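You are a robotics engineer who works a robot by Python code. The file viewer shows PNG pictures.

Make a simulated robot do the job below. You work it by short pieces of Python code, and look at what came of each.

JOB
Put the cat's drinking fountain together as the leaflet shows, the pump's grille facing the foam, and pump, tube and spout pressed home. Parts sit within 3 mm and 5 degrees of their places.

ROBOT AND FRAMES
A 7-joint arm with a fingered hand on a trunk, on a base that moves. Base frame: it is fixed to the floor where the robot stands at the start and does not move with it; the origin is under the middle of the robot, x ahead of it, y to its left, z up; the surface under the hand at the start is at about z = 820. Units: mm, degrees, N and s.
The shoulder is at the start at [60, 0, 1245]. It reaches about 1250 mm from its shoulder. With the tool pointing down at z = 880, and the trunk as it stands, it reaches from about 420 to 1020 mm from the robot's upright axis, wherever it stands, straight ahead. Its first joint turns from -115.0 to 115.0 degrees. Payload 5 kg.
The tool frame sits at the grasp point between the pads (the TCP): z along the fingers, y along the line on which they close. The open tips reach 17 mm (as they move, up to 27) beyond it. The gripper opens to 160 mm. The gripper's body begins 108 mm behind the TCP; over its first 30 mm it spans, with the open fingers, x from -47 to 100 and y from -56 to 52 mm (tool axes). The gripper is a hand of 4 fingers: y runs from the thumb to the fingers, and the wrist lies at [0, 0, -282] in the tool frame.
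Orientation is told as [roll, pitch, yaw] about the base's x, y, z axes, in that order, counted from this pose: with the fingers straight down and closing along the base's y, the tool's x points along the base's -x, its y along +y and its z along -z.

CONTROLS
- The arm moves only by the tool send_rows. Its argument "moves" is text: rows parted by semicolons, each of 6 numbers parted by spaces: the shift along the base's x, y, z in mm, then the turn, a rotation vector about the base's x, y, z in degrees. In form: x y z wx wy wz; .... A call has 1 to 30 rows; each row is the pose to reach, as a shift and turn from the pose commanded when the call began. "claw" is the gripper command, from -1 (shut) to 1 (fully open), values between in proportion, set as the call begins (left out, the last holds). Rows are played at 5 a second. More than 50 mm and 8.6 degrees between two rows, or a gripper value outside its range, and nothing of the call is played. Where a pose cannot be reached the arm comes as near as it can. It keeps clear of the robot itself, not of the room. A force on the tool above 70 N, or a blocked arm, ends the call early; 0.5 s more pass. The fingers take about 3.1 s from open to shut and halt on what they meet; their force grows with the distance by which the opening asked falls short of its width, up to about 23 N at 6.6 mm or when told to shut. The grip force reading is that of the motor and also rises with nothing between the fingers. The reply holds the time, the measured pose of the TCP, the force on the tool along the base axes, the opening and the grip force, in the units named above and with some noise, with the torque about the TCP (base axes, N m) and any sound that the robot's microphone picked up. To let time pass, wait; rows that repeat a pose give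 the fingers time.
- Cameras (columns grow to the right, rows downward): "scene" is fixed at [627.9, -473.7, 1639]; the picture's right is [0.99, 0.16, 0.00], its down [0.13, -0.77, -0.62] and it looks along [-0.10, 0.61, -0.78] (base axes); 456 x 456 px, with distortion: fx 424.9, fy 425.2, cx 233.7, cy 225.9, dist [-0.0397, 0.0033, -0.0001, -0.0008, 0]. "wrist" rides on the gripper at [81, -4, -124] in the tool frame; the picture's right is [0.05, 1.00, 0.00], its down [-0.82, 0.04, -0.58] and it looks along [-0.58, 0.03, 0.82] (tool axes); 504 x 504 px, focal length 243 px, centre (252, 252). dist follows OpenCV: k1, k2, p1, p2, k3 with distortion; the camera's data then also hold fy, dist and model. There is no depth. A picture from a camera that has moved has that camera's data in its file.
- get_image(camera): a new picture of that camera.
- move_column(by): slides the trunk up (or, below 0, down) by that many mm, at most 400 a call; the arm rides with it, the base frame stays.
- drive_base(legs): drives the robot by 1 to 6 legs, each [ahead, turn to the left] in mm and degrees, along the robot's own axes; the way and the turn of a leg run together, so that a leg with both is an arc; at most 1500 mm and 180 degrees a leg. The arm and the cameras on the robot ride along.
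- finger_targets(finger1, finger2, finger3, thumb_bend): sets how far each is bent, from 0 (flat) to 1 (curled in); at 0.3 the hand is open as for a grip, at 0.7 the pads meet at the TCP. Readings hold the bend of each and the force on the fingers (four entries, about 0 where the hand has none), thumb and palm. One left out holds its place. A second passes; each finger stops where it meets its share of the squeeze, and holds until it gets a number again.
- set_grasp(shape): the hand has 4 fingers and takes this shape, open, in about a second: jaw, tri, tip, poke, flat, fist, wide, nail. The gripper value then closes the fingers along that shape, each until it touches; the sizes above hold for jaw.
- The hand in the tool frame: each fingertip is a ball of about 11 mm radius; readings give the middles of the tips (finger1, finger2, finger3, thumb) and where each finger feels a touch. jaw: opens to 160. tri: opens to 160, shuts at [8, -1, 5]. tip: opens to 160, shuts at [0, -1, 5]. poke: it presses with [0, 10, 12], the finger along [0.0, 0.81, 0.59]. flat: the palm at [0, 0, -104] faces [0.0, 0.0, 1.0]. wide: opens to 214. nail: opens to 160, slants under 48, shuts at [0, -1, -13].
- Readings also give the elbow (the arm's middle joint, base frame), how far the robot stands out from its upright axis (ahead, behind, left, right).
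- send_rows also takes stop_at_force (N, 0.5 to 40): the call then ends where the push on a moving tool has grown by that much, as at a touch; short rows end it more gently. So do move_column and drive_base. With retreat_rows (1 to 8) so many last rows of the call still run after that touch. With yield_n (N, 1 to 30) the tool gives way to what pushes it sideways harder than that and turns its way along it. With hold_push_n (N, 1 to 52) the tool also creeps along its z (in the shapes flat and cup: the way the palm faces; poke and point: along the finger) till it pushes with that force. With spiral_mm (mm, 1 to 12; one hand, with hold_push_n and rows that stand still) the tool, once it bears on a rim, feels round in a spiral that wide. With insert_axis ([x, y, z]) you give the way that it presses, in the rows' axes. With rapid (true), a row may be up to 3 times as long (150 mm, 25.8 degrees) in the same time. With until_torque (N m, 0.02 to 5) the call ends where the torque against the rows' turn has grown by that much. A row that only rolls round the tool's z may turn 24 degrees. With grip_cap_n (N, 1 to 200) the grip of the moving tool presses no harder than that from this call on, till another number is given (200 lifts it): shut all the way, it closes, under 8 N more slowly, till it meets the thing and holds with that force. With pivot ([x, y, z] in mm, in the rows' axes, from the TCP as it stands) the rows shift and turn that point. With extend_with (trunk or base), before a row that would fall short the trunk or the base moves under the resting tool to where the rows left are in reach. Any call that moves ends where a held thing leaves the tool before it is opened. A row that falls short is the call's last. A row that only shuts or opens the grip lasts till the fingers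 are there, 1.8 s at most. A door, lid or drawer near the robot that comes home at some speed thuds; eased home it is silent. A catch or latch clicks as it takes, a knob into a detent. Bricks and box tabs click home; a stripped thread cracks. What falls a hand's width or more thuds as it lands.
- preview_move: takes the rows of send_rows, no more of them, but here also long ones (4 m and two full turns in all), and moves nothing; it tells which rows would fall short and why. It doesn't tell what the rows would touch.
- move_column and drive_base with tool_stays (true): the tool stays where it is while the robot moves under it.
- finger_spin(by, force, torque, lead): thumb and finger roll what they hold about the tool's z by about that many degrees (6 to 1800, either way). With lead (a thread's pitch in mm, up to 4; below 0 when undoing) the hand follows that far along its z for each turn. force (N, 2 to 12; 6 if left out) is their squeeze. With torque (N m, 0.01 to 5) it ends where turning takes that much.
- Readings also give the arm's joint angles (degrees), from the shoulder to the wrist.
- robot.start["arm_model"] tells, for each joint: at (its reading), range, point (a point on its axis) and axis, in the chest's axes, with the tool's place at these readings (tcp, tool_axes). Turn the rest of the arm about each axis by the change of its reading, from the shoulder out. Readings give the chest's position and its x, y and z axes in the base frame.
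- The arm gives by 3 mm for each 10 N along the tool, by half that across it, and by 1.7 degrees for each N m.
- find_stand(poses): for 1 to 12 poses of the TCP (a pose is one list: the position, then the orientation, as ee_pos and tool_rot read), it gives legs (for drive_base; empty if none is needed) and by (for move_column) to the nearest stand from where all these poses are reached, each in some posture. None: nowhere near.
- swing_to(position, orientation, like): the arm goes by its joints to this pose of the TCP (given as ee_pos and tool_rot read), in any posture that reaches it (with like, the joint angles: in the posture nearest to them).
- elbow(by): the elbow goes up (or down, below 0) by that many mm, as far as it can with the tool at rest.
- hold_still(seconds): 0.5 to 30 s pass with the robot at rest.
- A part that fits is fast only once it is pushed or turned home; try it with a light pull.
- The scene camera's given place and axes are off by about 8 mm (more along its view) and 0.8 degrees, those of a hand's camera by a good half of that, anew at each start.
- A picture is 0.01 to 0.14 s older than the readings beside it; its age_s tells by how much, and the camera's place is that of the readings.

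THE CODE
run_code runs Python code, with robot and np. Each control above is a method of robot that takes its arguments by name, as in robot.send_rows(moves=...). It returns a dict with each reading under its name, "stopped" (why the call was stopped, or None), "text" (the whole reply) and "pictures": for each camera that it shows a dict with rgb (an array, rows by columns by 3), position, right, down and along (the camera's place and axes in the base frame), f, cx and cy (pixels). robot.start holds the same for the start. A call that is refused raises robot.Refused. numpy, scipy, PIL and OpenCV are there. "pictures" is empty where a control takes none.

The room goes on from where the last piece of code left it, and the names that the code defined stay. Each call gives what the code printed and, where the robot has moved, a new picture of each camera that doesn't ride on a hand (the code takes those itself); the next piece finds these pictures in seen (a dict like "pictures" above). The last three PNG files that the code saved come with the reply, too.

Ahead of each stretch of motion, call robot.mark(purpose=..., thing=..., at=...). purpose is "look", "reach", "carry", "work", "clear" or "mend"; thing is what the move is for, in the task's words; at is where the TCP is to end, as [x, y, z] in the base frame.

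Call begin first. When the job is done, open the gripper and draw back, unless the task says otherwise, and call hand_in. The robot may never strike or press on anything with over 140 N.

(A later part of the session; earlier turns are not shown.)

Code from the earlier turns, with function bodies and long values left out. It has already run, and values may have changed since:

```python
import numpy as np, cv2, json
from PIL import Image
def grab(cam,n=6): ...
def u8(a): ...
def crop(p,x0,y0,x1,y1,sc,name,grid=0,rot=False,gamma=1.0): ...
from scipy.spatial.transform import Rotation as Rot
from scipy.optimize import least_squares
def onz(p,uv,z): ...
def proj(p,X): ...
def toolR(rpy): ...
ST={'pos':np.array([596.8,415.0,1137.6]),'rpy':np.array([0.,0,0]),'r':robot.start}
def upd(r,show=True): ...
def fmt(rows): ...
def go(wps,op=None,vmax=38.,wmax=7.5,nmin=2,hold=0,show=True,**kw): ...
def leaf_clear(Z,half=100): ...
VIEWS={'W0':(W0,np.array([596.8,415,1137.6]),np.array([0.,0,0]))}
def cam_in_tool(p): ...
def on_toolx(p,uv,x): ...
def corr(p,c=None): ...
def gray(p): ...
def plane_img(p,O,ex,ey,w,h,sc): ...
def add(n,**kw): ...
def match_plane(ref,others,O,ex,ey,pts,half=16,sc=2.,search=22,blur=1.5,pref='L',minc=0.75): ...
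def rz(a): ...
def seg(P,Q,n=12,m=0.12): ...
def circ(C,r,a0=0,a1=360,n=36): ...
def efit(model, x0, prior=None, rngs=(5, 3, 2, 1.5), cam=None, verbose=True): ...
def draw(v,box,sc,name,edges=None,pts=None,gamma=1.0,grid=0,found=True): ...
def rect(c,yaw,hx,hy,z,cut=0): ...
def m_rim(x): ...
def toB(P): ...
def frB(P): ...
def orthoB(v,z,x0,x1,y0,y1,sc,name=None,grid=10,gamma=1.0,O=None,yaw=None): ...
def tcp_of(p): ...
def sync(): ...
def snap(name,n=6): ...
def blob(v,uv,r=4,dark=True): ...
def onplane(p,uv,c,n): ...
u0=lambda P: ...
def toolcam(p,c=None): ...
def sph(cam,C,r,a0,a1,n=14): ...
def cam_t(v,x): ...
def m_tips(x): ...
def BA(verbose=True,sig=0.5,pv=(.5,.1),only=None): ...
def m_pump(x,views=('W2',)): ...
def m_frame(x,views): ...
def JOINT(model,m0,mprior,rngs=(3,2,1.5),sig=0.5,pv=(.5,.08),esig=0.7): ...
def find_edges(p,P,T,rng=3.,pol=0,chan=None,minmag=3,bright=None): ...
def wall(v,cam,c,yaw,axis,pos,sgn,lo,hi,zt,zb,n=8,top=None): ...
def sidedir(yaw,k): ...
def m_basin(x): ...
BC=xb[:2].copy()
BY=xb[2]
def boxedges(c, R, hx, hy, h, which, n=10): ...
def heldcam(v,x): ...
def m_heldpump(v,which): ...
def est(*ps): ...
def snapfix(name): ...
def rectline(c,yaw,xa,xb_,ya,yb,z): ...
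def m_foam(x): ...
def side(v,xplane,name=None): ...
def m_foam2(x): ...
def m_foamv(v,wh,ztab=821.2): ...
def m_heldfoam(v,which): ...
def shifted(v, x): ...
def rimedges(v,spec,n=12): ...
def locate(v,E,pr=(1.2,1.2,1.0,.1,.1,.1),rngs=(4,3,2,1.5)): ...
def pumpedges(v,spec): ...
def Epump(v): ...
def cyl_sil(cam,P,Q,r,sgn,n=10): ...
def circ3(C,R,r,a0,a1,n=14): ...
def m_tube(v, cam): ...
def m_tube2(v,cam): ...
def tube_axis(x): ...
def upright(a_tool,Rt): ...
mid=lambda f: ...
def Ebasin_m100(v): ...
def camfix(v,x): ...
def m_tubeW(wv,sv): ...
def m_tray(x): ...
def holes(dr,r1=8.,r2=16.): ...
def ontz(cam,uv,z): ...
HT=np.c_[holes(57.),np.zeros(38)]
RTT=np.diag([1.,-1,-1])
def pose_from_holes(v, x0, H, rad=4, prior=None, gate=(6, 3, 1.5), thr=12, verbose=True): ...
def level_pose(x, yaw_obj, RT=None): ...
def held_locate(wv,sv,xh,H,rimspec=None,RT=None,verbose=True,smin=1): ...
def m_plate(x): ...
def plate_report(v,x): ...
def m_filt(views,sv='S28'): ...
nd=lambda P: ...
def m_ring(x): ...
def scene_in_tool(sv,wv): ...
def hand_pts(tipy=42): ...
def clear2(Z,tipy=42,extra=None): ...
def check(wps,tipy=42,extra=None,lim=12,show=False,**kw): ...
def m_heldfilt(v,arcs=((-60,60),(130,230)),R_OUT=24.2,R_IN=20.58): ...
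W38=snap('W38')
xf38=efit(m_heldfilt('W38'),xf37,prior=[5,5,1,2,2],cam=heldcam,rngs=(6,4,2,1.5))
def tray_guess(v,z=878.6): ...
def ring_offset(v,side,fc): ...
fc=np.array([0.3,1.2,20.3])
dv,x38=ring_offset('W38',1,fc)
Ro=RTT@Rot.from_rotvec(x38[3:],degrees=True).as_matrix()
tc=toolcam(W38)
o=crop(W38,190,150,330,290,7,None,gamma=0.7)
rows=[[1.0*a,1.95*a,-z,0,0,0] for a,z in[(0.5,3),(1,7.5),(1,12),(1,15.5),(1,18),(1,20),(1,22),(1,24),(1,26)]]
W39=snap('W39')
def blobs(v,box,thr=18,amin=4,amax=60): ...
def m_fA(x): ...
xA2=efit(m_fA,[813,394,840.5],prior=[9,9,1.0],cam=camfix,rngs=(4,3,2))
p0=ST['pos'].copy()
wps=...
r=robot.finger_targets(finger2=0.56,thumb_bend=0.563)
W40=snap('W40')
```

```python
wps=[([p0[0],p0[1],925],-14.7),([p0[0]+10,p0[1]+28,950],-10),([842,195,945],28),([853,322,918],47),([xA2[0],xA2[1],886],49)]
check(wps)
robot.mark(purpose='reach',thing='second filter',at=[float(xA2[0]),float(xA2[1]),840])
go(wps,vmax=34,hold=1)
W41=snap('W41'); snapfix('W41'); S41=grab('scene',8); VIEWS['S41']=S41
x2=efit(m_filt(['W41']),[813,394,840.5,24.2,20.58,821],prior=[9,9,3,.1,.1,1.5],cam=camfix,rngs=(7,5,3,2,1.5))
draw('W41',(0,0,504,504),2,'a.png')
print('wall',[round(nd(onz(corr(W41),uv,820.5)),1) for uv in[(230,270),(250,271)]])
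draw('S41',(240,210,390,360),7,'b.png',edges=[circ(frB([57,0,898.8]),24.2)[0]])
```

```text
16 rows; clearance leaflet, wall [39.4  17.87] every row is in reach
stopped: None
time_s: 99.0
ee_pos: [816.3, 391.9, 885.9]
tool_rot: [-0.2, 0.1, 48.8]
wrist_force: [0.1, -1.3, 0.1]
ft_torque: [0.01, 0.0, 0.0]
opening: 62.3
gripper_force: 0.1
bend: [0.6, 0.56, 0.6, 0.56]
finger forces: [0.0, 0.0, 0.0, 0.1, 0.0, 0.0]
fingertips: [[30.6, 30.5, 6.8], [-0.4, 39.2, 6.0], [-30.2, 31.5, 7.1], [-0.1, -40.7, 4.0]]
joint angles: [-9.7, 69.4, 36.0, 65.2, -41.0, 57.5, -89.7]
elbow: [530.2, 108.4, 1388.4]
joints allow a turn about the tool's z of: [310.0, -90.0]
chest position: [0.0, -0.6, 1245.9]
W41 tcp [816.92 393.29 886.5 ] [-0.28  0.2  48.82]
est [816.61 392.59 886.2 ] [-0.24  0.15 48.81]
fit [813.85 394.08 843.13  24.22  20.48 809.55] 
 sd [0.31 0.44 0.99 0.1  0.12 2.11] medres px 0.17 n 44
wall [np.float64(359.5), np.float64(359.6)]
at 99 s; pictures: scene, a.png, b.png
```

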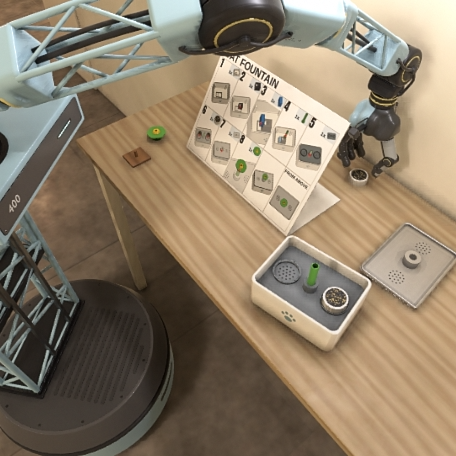

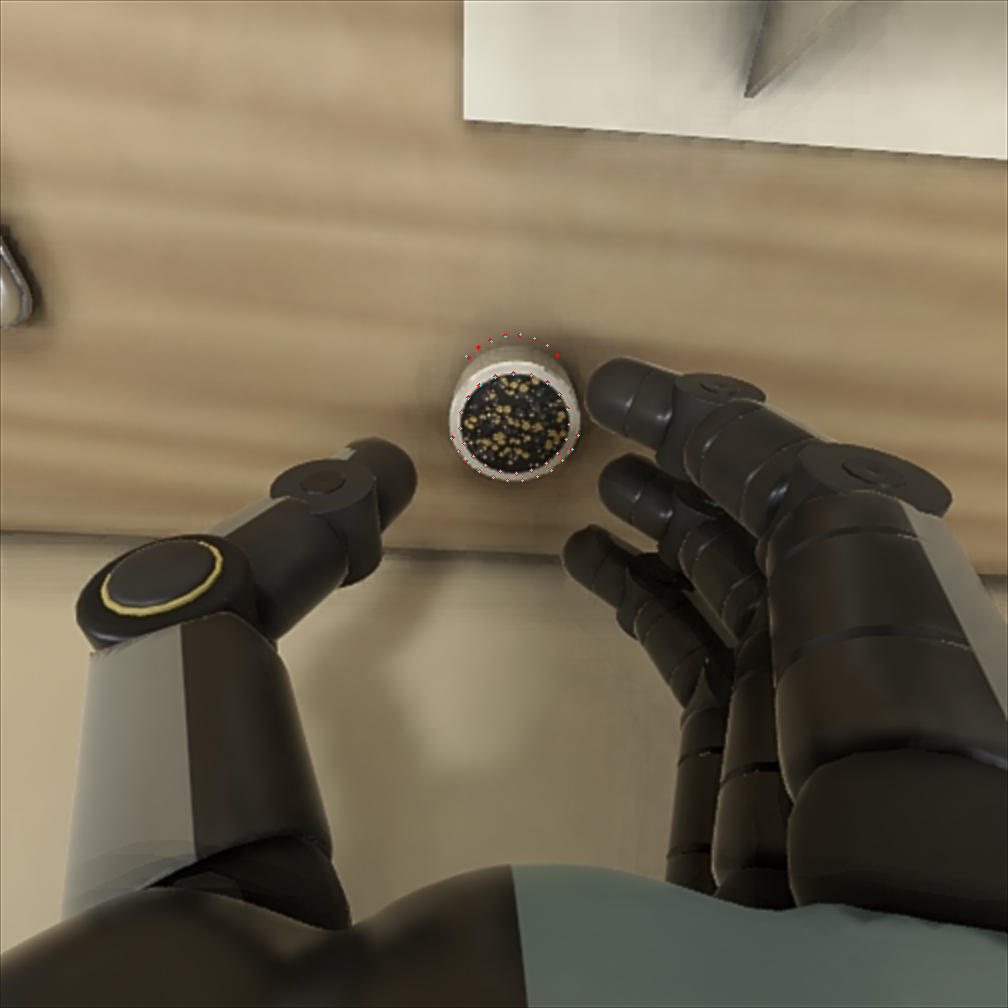

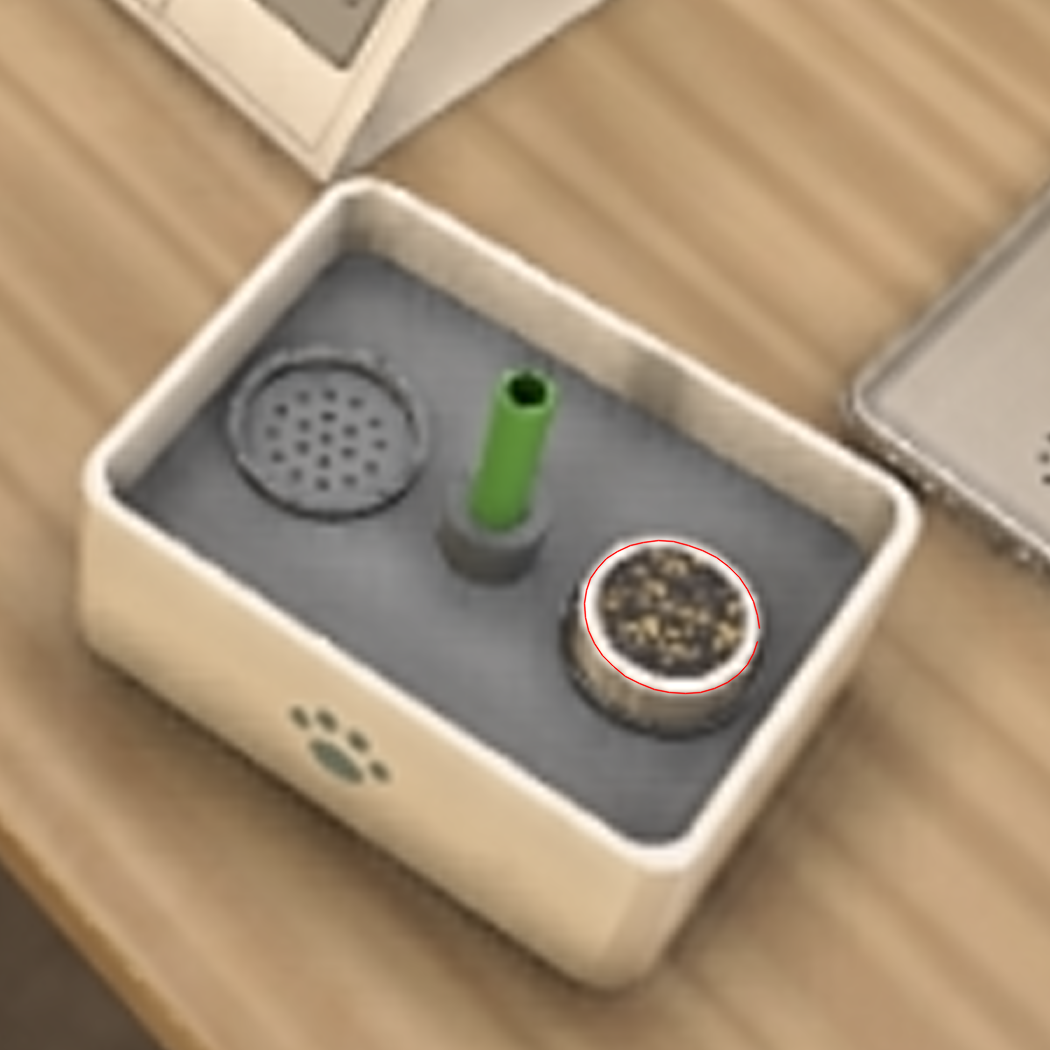

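```python
x2=efit(lambda x:m_filt(['W41'])(x)[:2],[814,394,841,24.2,20.58,821],prior=[9,9,.5,.3,.3,1.5],cam=camfix,rngs=(3,2,1.5))
ST['pos']=W41['tcp'].copy(); ST['rpy']=est(W41['rpy'],ST['r']['tool_rot'])
go([([x2[0],x2[1],840.0],49)],vmax=14,hold=1)
W42=snap('W42'); snapfix('W42')
xf42=efit(m_heldfilt('W42'),[0,0,0,0,0],prior=[5,5,5,.5,.5],cam=heldcam,rngs=(6,4,2,1.5))
draw('W42',(170,160,350,320),6,'a.png',gamma=0.7)
```

```text
fit [814.46 394.94 841.1   24.39  20.68 821.  ] 
 sd [0.18 0.23 0.5  0.17 0.11 1.5 ] medres px 0.09 n 38
stopped: None
time_s: 100.7
ee_pos: [813.2, 393.6, 840.7]
tool_rot: [-0.1, 0.1, 48.9]
wrist_force: [-0.7, -0.5, -0.2]
ft_torque: [-0.01, -0.01, -0.03]
opening: 62.3
gripper_force: 0.0
bend: [0.6, 0.56, 0.6, 0.56]
finger forces: [0.0, 0.0, 0.0, 0.0, 0.1, 0.0]
fingertips: [[30.6, 30.5, 6.8], [-0.4, 39.2, 6.0], [-30.2, 31.5, 7.1], [-0.1, -40.7, 4.0]]
joint angles: [-10.2, 72.7, 35.6, 64.4, -42.7, 55.3, -88.9]
elbow: [534.3, 111.5, 1359.6]
joints allow a turn about the tool's z of: [310.0, -90.0]
chest position: [0.4, -0.4, 1243.1]
W42 tcp [813.13 395.82 841.26] [-0.02  0.1  48.91]
est [813.17 394.71 840.98] [-0.06  0.1  48.91]
fit [ 0.02 -1.2  -0.75 -0.39  0.1 ] 
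 sd [0.28 0.08 0.42 0.44 0.39] medres px 0.13 n 61
at 101 s; pictures: scene, a.png
```

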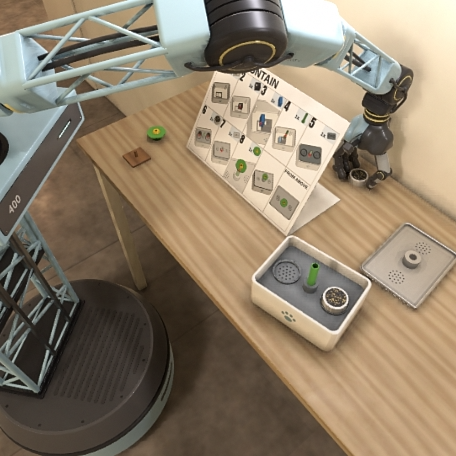

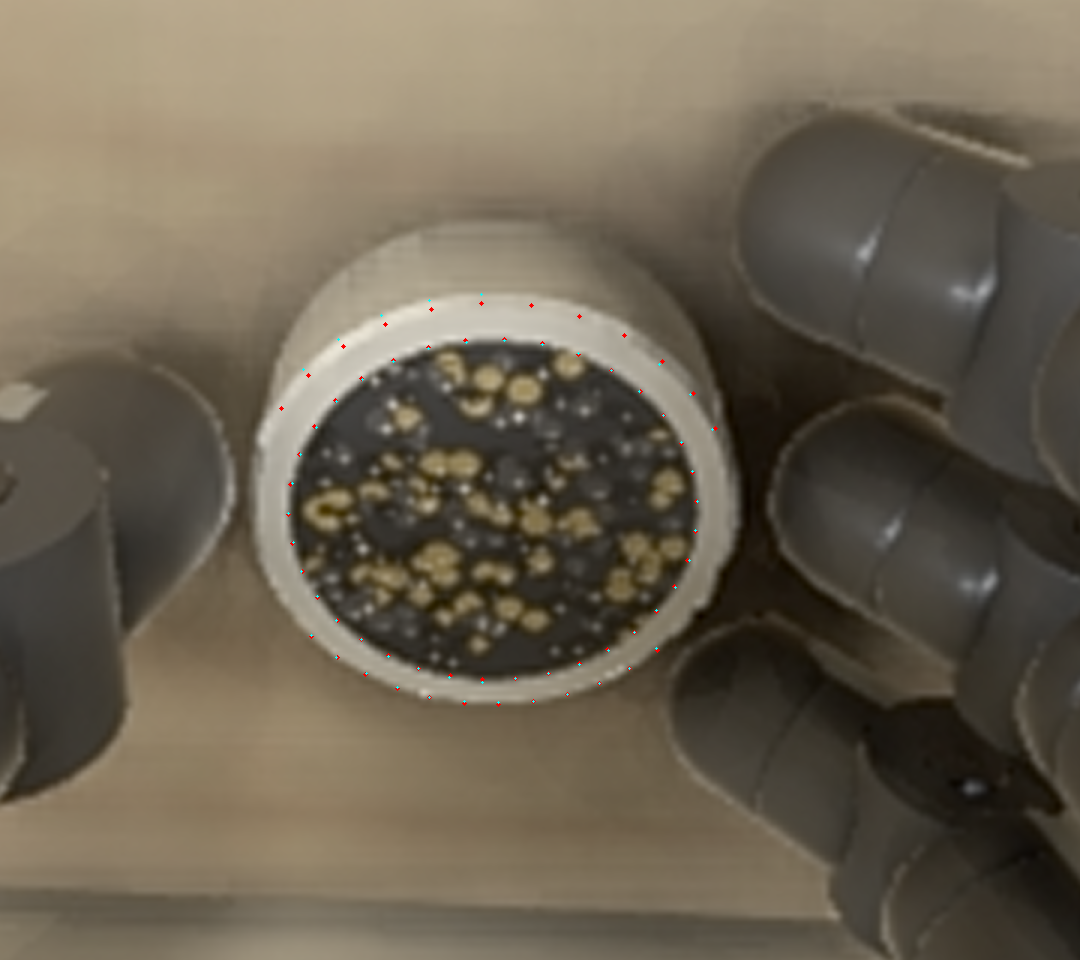

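```python
r=robot.finger_targets(finger2=0.598,thumb_bend=0.596); upd(r)
W43=snap('W43'); snapfix('W43')
xf43=efit(m_heldfilt('W43'),[0,0.5,-0.7,0,0],prior=[5,5,2,.5,.5],cam=heldcam,rngs=(6,4,2,1.5))
assert min(r['finger forces'][1],r['finger forces'][4])>3
p0=ST['pos'].copy(); ST['yaw']=49; yw=BY-14
tgt=frB([-57,0,927])-toolR([0,0,yw])@np.r_[xf43[:2],0]
wps=[([p0[0]+1,p0[1]-3,864],49),([848,318,912],47),([825,200,942],28),(frB([-25,115,948]),-8),(frB([-52,40,944]),-34),(tgt,yw)]
check(wps,tipy=34,show=True,vmax=34)
robot.mark(purpose='carry',thing='second filter',at=[float(tgt[0]),float(tgt[1]),900])
go(wps,vmax=34,hold=1)
W44=snap('W44'); snapfix('W44'); S44=grab('scene',8); VIEWS['S44']=S44
xf44=efit(m_heldfilt('W44'),xf43,prior=[5,5,1,2,2],cam=heldcam,rngs=(6,4,2,1.5))
draw('W44',(0,0,504,504),2.2,'a.png',edges=[circ(frB([s*57,0,886]),29)[0] for s in(-1,1)],gamma=0.8)
```

```text
stopped: None
time_s: 101.9
ee_pos: [813.2, 393.7, 840.6]
tool_rot: [-0.1, 0.0, 48.8]
wrist_force: [0.3, 0.1, 0.3]
mean force: [0.08, -0.19, -0.12]
ft_torque: [0.01, 0.0, 0.01]
opening: 57.0
gripper_force: 5.7
bend: [0.6, 0.58, 0.6, 0.59]
finger forces: [0.0, 6.1, 0.1, 0.0, 6.1, 0.1]
fingertips: [[30.6, 30.5, 6.8], [0.1, 33.4, 7.6], [-30.2, 31.5, 7.1], [0.1, -35.9, 4.1]]
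touch: [-, [-1.2, 26.1, 7.1], -, [-0.6, -23.7, 3.6]]
joint angles: [-10.2, 72.7, 35.6, 64.4, -42.7, 55.3, -88.9]
elbow: [534.3, 111.5, 1359.6]
chest position: [0.6, -0.3, 1243.1]
W43 tcp [813.22 395.95 841.17] [-0.    0.09 48.9 ]
est [813.21 394.82 840.88] [-0.05  0.05 48.85]
fit [ 0.16  0.78 -1.37 -0.01  0.06] 
 sd [0.29 0.09 0.43 0.39 0.39] medres px 0.21 n 63
[[813. 394. 852.  -0.   0.  49.  73.  18.]
 [818. 386. 875.   0.   0.  49.  58.  21.]
 [832. 362. 893.   0.   0.  48.  42.  29.]
 [845. 334. 906.   0.   0.  48.  37.  42.]
 [847. 303. 917.   0.   0.  46.  46.  63.]
 [844. 272. 927.   0.   0.  42.  36.  89.]
 [837. 240. 935.   0.   0.  37.  40. 117.]
 [828. 209. 941.   0.   0.  30.  45. 147.]
 [815. 182. 944.   0.   0.  23.  40. 172.]
 [797. 163. 945.   0.   0.  15.  36. 193.]
 [777. 147. 947.   0.   0.   8.  34. 214.]
 [756. 132. 948.   0.   0.   1.  38. 236.]
 [737. 116. 948.   0.   0.  -7.  46. 259.]
 [720. 102. 948.   0.   0. -14.  54. 281.]
 [704.  88. 947.   0.   0. -21.  61. 303.]
 [687.  74. 946.   0.   0. -29.  71. 327.]
 [669.  55. 942.   0.   0. -36.  87. 357.]
 [656.  36. 932.   0.   0. -41.  99. 383.]
 [650.  27. 927.   0.   0. -43. 105. 393.]]
19 rows; clearance leaflet, wall [34.14 17.87] every row is in reach
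stopped: None
time_s: 106.5
ee_pos: [648.2, 26.4, 927.9]
tool_rot: [-0.1, -0.3, -42.4]
wrist_force: [1.0, -0.6, -0.3]
ft_torque: [0.02, 0.0, 0.0]
opening: 56.7
gripper_force: 6.3
bend: [0.6, 0.59, 0.6, 0.58]
finger forces: [0.1, 6.3, 0.0, 0.0, 6.3, 0.0]
fingertips: [[30.6, 30.5, 6.8], [-0.3, 32.3, 6.1], [-30.2, 31.5, 7.1], [0.1, -35.9, 4.1]]
touch: [-, [-0.5, 25.2, 6.8], -, [-1.4, -25.4, 4.0]]
joint angles: [9.8, 40.1, 15.4, 115.2, -22.5, 27.3, -25.2]
elbow: [410.6, -48.4, 1599.6]
joints allow a turn about the tool's z of: [270.0, -180.0]
chest position: [-0.2, 1.0, 1245.2]
W44 tcp [648.77  26.63 928.8 ] [ -0.01  -0.56 -42.45]
est [648.49  26.52 928.35] [ -0.05  -0.43 -42.42]
fit [ 0.05  0.51 -1.53  1.65 -0.72] 
 sd [0.29 0.08 0.45 0.51 0.5 ] medres px 0.15 n 62
at 106 s; pictures: scene, a.png
```

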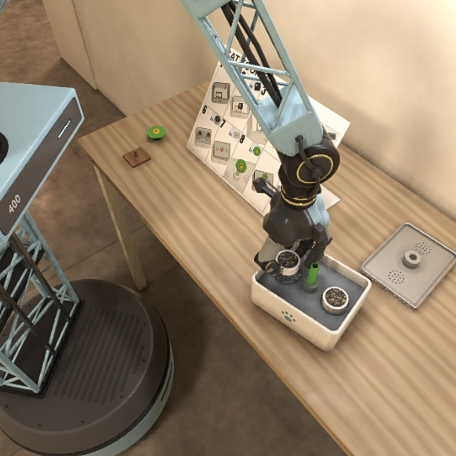

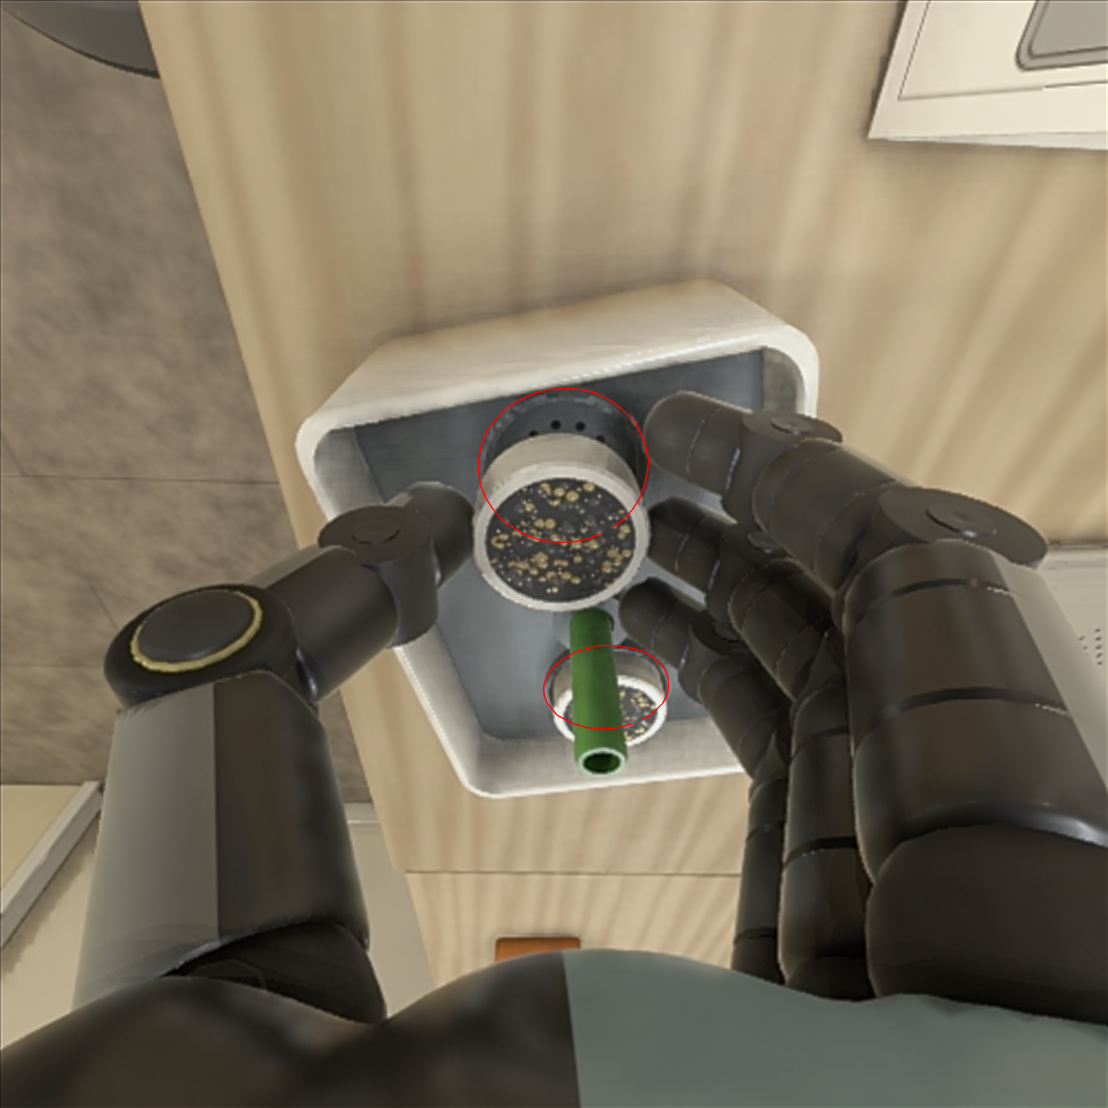

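```python
ta,ra=locate('W44',rimedges('W44',[('i',2,0.05,1),('o',3,0,0.08),('i',3,0,0.08),('o',3,0.5,0.95),('i',3,0.5,0.95),('o',0,0.05,0.8),('o',1,0.93,1),('i',1,0.93,1)]))
draw('W44',(110,110,400,380),4,'b.png')
fc=np.array([0.1,0.3,20.6])
R=toolR(ra); print('by rim: filter bottom in basin',toB(ta+R@fc))
c=shifted('W44',W44['fix'])
for uv in[(252.5,193),(263.7,194)]:
    u=blob('W44',uv,3); print(u,toB(onz(c,u,878.6)))
print('nominal holes',[(-57+16*np.cos(a),16*np.sin(a)) for a in np.radians([180,150])])
```

```text
fit [-0.71  1.14 -1.98 -0.01  0.09  0.02] 
 sd [0.13 0.12 0.19 0.09 0.09 0.08] medres px 0.54 n 98
tcp [648.07  27.77 926.82] [ -0.07  -0.5  -42.43] in basin [-58.79  -1.25 926.82]
by rim: filter bottom in basin [-58.64  -1.   906.22]
[252.2  192.67] [-73.26   0.96 878.6 ]
[263.32 193.39] [-71.18   8.92 878.6 ]
nominal holes [(np.float64(-73.0), np.float64(1.959434878635765e-15)), (np.float64(-70.85640646055101), np.float64(7.999999999999999))]
at 106 s; pictures: b.png
```

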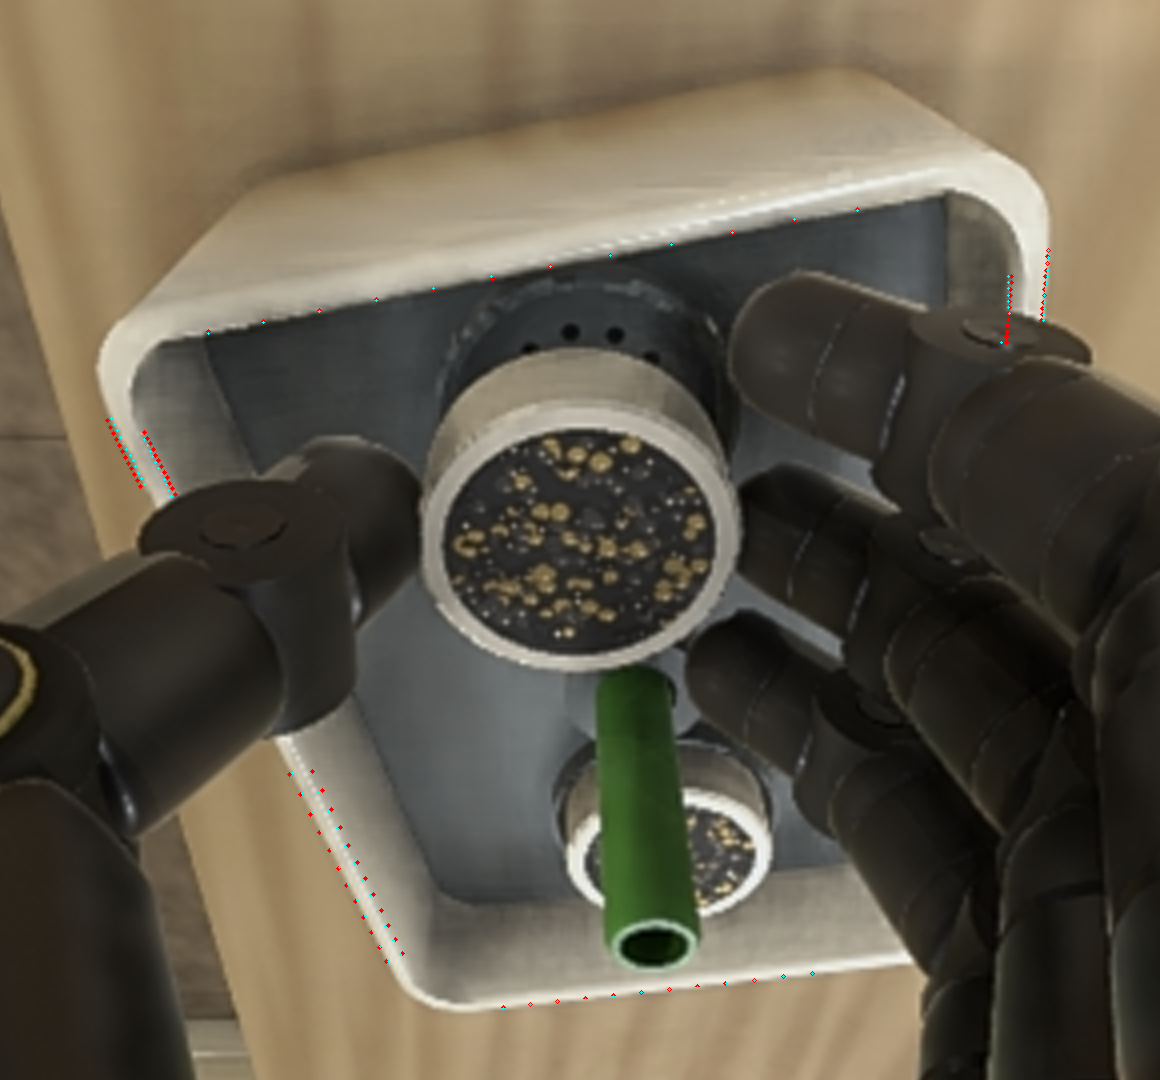

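```python
dv=rz(BY)@np.array([1.35,1.9,0])*0.7
rows=[np.r_[dv*a+[0,0,-z],0,0,0] for a,z in[(0.5,3),(1,8),(1,13),(1,17),(1,20),(1,22.5),(1,25),(1,27),(1,28.5)]]
r=robot.send_rows(moves=fmt(rows),stop_at_force=2.5); upd(r)
W45=snap('W45'); snapfix('W45')
ta,ra=locate('W45',rimedges('W45',[('i',2,0.05,1),('o',3,0,0.06),('i',3,0,0.06),('o',3,0.6,0.95),('i',3,0.6,0.95),('o',0,0.05,0.8)]))
print('by rim: filter bottom in basin',toB(ta+toolR(ra)@fc))
xf45=efit(m_heldfilt('W45'),xf44,prior=[5,5,1,2,2],cam=heldcam,rngs=(6,4,2,1.5))
crop(W45,150,130,370,330,5,'a.png',gamma=0.7)
```

```text
stopped: stopped in row 9: the force on the tool changed by as much as was asked; the commanded pose now lies on the row's line, as far along as the tool got
time_s: 109.0
ee_pos: [649.7, 27.7, 898.6]
tool_rot: [0.0, -0.3, -42.4]
wrist_force: [-0.9, -0.1, 2.2]
ft_torque: [0.03, -0.04, 0.01]
opening: 56.6
gripper_force: 5.3
bend: [0.6, 0.58, 0.6, 0.59]
finger forces: [0.0, 5.8, 0.0, 0.0, 5.2, 0.1]
fingertips: [[30.6, 30.5, 6.8], [-0.3, 34.1, 7.3], [-30.2, 31.5, 7.1], [0.1, -35.9, 4.1]]
touch: [-, [-0.6, 27.4, 9.7], -, [-0.8, -25.2, 5.7]]
joint angles: [8.5, 43.0, 13.9, 114.6, -23.5, 24.8, -24.3]
elbow: [428.0, -45.7, 1581.3]
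joints allow a turn about the tool's z of: [270.0, -180.0]
chest position: [-0.4, 0.9, 1245.2]
stopped in row 9: the force on the tool changed by as much as was asked; the commanded pose now lies on the row's line, as far along as the tool got
W45 tcp [650.09  26.19 899.6 ] [  0.06  -0.42 -42.41]
est [649.89  26.94 899.1 ] [  0.03  -0.36 -42.4 ]
fit [-0.03  2.23 -1.27 -0.05 -0.02 -0.1 ] 
 sd [0.09 0.36 0.4  0.1  0.1  0.09] medres px 0.33 n 69
tcp [650.06  28.41 898.33] [  0.04  -0.47 -42.51] in basin [-57.35   0.27 898.33]
by rim: filter bottom in basin [-57.21   0.56 877.73]
fit [-0.12  0.84 -1.18  1.14 -0.25] 
 sd [0.3  0.08 0.47 0.53 0.53] medres px 0.14 n 60
at 109 s; pictures: scene, a.png
```

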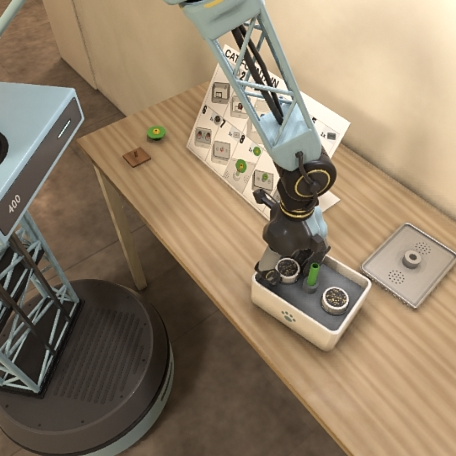

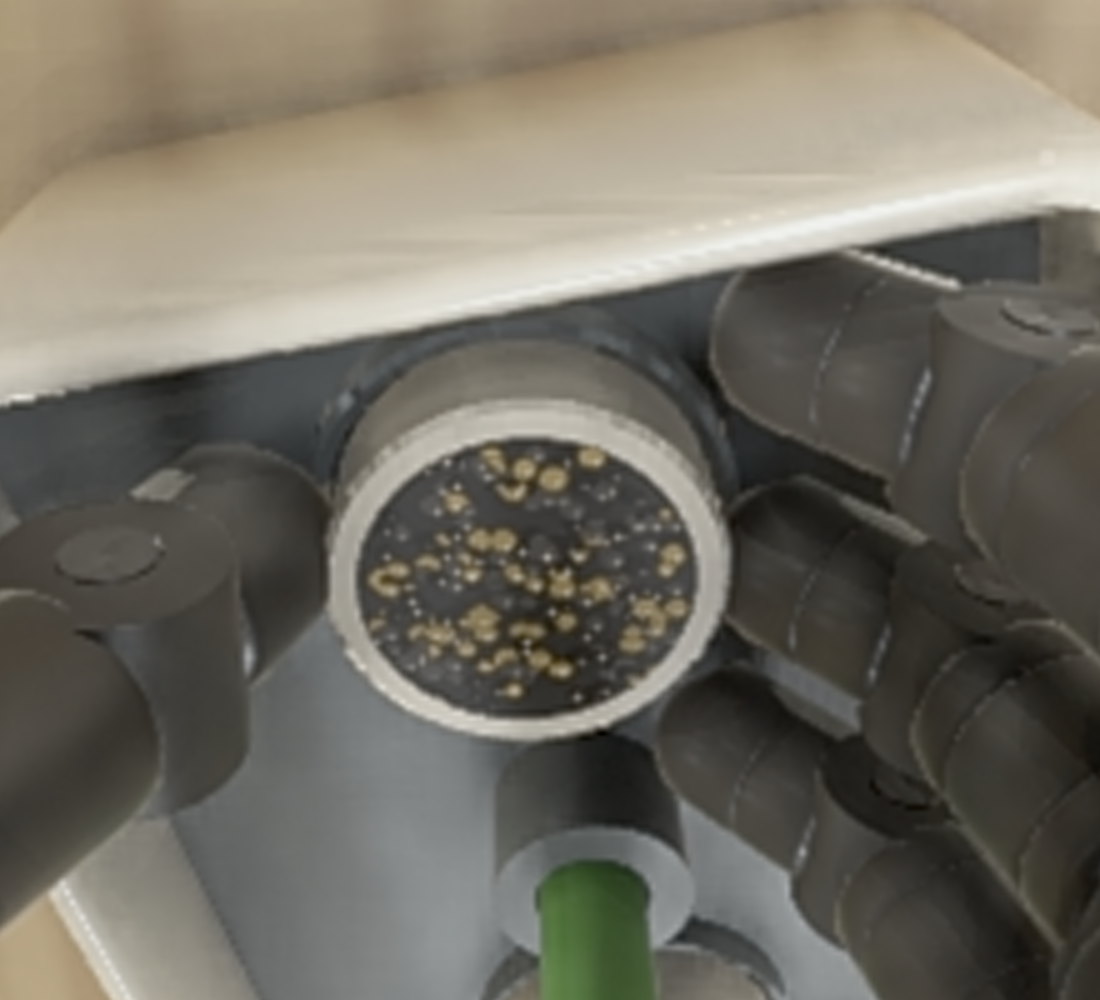

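```python
VIEWS['S45']=grab('scene',8)
Image.fromarray(u8(VIEWS['S45']['rgb'])).resize((912,912),Image.BICUBIC).save('a.png')
crop(VIEWS['S45'],350,205,456,320,8,'b.png',grid=10)
```

```text
at 109 s; pictures: a.png, b.png
```

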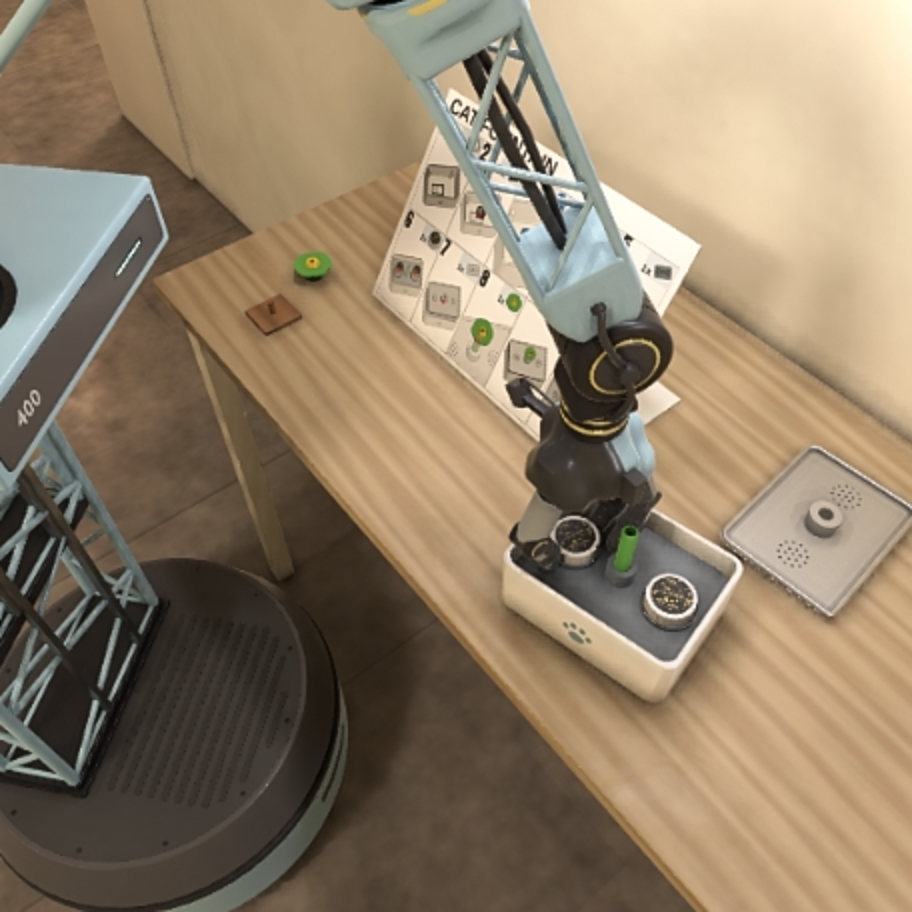

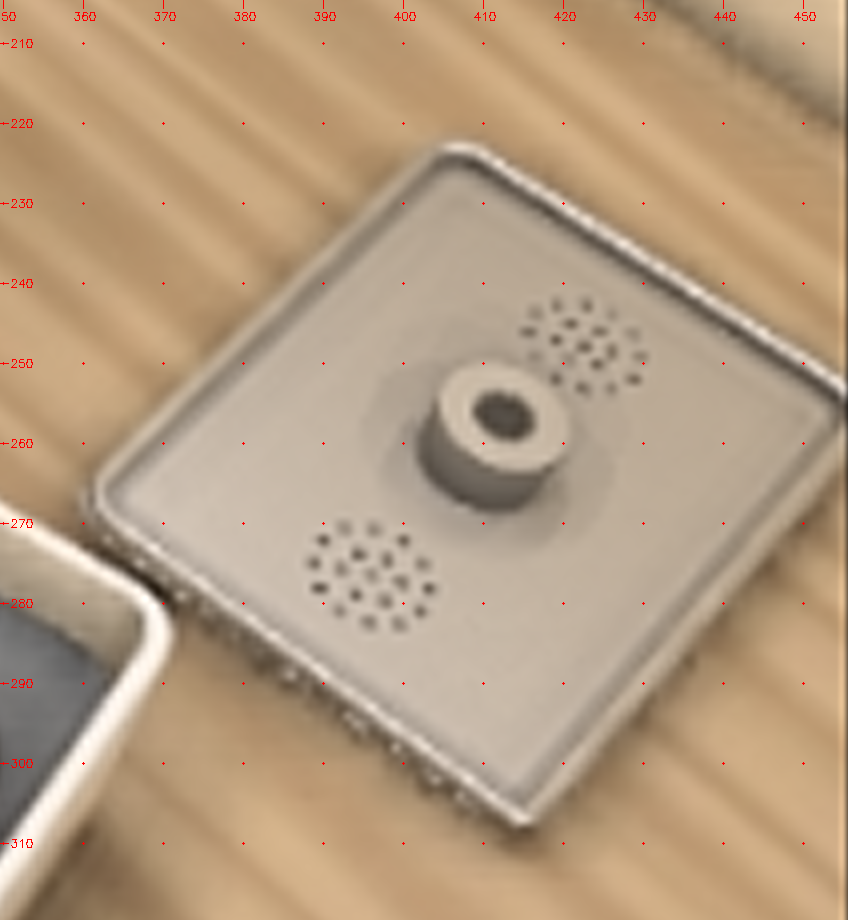

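```python
c0=np.array([927,138,827.])
for k,v in VIEWS.items():
    if k[0]=='W':
        p=corr(v); u=proj(p,c0); d=(c0-p['position'])@p['along']
        if d>0 and -60<u[0]<560 and -60<u[1]<560: print(k,u.round(0),round(d), v.get('tcp',np.zeros(3)).round(0), 'fix' in v)
Image.fromarray(u8(VIEWS['W35']['rgb'])).resize((1008,1008),Image.BICUBIC).save('a.png')
Image.fromarray(u8(VIEWS['W26']['rgb'])).resize((1008,1008),Image.BICUBIC).save('b.png')
```

```text
W0 [128. 284.] 582 [ 596.  415. 1138.] False
W1 [105. 299.] 417 [ 590.  152. 1001.] False
W2 [ 67. 338.] 347 [584. 162. 918.] False
W3 [ 33. 389.] 294 [581. 159. 851.] False
W4 [ 32. 388.] 293 [583. 160. 850.] False
W26 [492. -53.] 186 [694.   6. 956.] True
W28 [402. 414.] 492 [376. 233. 913.] False
W29 [415. 446.] 450 [376. 231. 846.] False
W30 [416. 445.] 450 [376. 229. 848.] False
W31 [389. 258.] 376 [702.  -0. 991.] True
W32 [401. 269.] 361 [701.   0. 985.] True
W33 [421. 292.] 319 [702.   0. 935.] True
W34 [439. 311.] 289 [703.   1. 900.] True
W35 [129. 263.] 246 [832. 245. 899.] False
W36 [ 99. 305.] 199 [832. 245. 843.] False
W37 [100. 309.] 198 [831. 243. 840.] False
W38 [408. 294.] 310 [750. -28. 925.] False
W39 [415. 310.] 291 [749. -25. 899.] False
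W40 [415. 310.] 290 [749. -25. 899.] False
W44 [454. 293.] 317 [649.  27. 929.] True
W45 [470. 309.] 292 [650.  26. 900.] True
at 109 s; pictures: a.png, b.png
```

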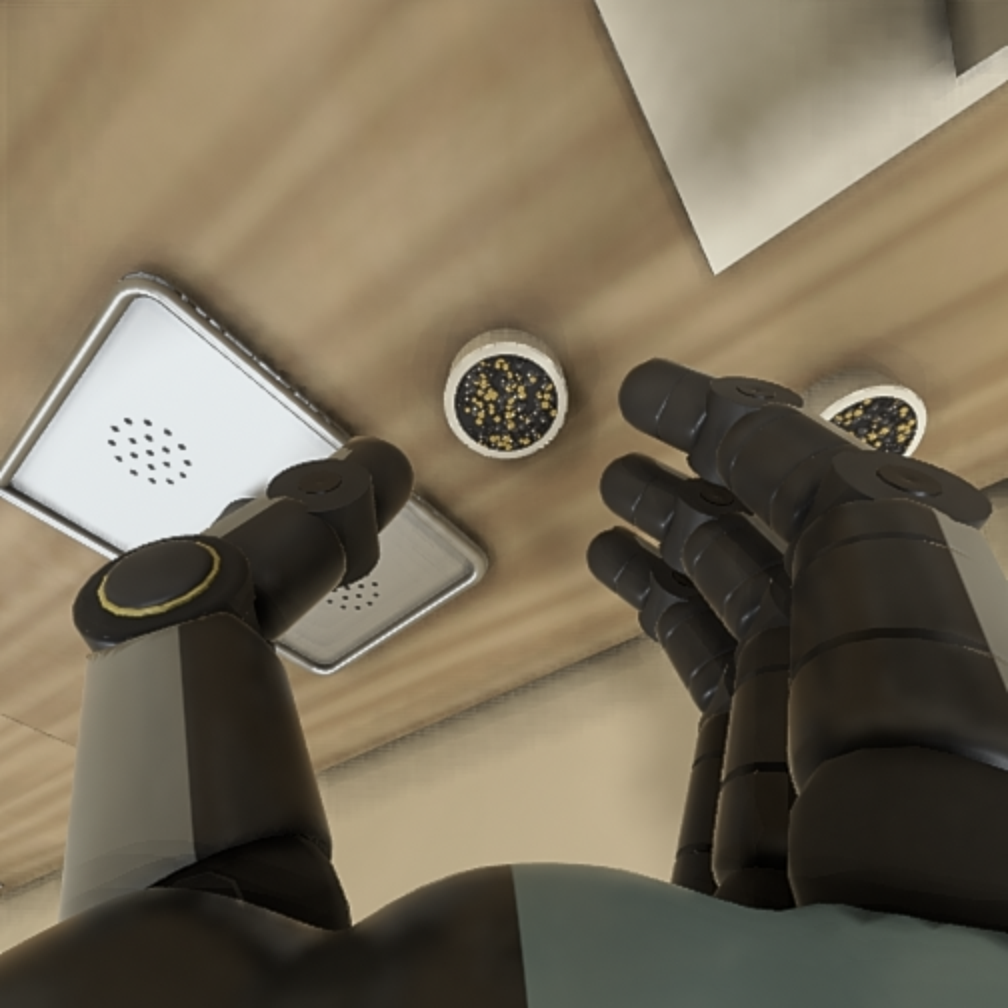

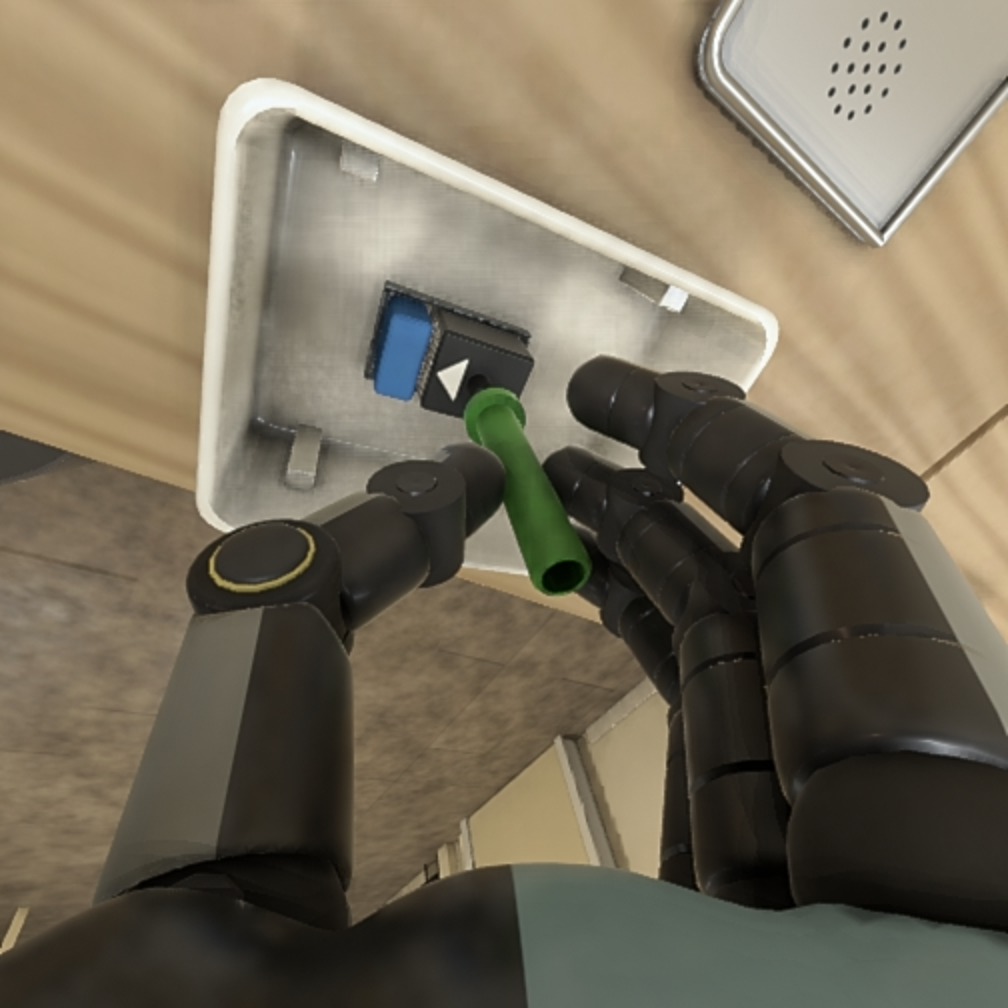

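```python
B35=blobs('W35',(45,200,105,250),thr=18,amin=2,amax=60); B35b=blobs('W35',(155,285,200,312),thr=12,amin=1,amax=60)
B26=blobs('W26',(405,2,460,66),thr=18,amin=2,amax=60)
BS=np.vstack([blobs('S45',(385,267,407,287),thr=10,amin=1,amax=12),blobs('S45',(413,240,433,256),thr=10,amin=1,amax=12)])
print(len(B35),len(B35b),len(B26),len(BS))
def lidH(x):
    H=holes(x[4],x[5],x[6]); H=np.c_[H,np.zeros(len(H))]
    return x[:3]+H@rz(x[3]).T
obsL=[(corr(VIEWS['W35']),np.vstack([B35,B35b]),.3),(camfix('W26',None),B26,.3),(corr(VIEWS['S45']),BS,.4)]
for z in (824,826.5,829):
  print(z,[onz(c,b[:19].mean(0),z).round(1) for c,b,_ in obsL], onz(obsL[2][0],(396,276.3),z).round(1),onz(obsL[2][0],(422.5,248),z).round(1))
```

```text
19 10 19 25
824 [array([894.9,  90.1, 824. ]), array([897.4,  91.7, 824. ]), array([919.1, 129.2, 824. ])] [896.1  94.3 824. ] [963.9 184.8 824. ]
826.5 [array([893.1,  91.8, 826.5]), array([895.2,  91.7, 826.5]), array([918.2, 127.4, 826.5])] [895.3  92.6 826.5] [962.9 182.8 826.5]
829 [array([891.3,  93.5, 829. ]), array([893. ,  91.8, 829. ]), array([917.3, 125.5, 829. ])] [894.4  90.9 829. ] [961.8 180.7 829. ]
at 109 s; pictures: none, as the robot has not moved
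```

```python
x=np.array([928.5,137.3,826.5,53.,56.5,8,16])
for g in (5,3,2):
    asg=[]
    for c,b,s in obsL:
        uv=proj(c,lidH(x)); D=np.linalg.norm(uv[:,None]-b[None],axis=2); j=D.argmin(0); ok=D.min(0)<g; asg.append((j[ok],b[ok]))
    f=lambda y: np.concatenate([((proj(c,lidH(y[:7])+y[7+3*i:10+3*i])[j]-b)/s).ravel() for i,((c,_,s),(j,b)) in enumerate(zip(obsL,asg))]+[y[7:]/0.8])
    s_=least_squares(f,np.r_[x,np.zeros(9)],loss='soft_l1'); x=s_.x[:7]
    print(s_.x,[len(a[0]) for a in asg],np.sqrt(np.mean(s_.fun**2)))
xL=x.copy()
def lidlines(x,hx=100,hy=75,zt=5,rc=18,hc=20):
    c=x[:3]; L=[]
    K=rect(c,x[3],hx,hy,c[2]+zt); L+=[np.array(k) for k in K]
    L.append(circ(c+[0,0,hc],rc,0,359)[0]); L.append(circ(c,rc,0,359)[0]); L.append(circ(c+[0,0,hc],8.5,0,359)[0])
    return L
draw('S45',(350,205,456,320),8,'a.png',edges=lidlines(xL),pts=lidH(xL))
draw('W35',(0,120,260,350),4,'b.png',edges=lidlines(xL),pts=lidH(xL))
draw('W26',(330,0,504,140),6,'c.png',edges=lidlines(xL))
```

```text
[928.88 137.18 826.09  53.35  57.21   7.99  16.    -0.39  -0.35  -0.94   0.46   0.19   0.48  -0.04   0.14   0.21] [29, 19, 25] 0.6423102121030486
[928.88 137.18 826.09  53.35  57.21   7.99  16.    -0.39  -0.35  -0.94   0.46   0.19   0.48  -0.04   0.14   0.21] [29, 19, 25] 0.6423101004434314
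[928.88 137.18 826.09  53.35  57.21   7.99  16.    -0.39  -0.35  -0.94   0.46   0.19   0.48  -0.04   0.14   0.21] [29, 19, 25] 0.6423103311707691
at 109 s; pictures: a.png, b.png, c.png
```

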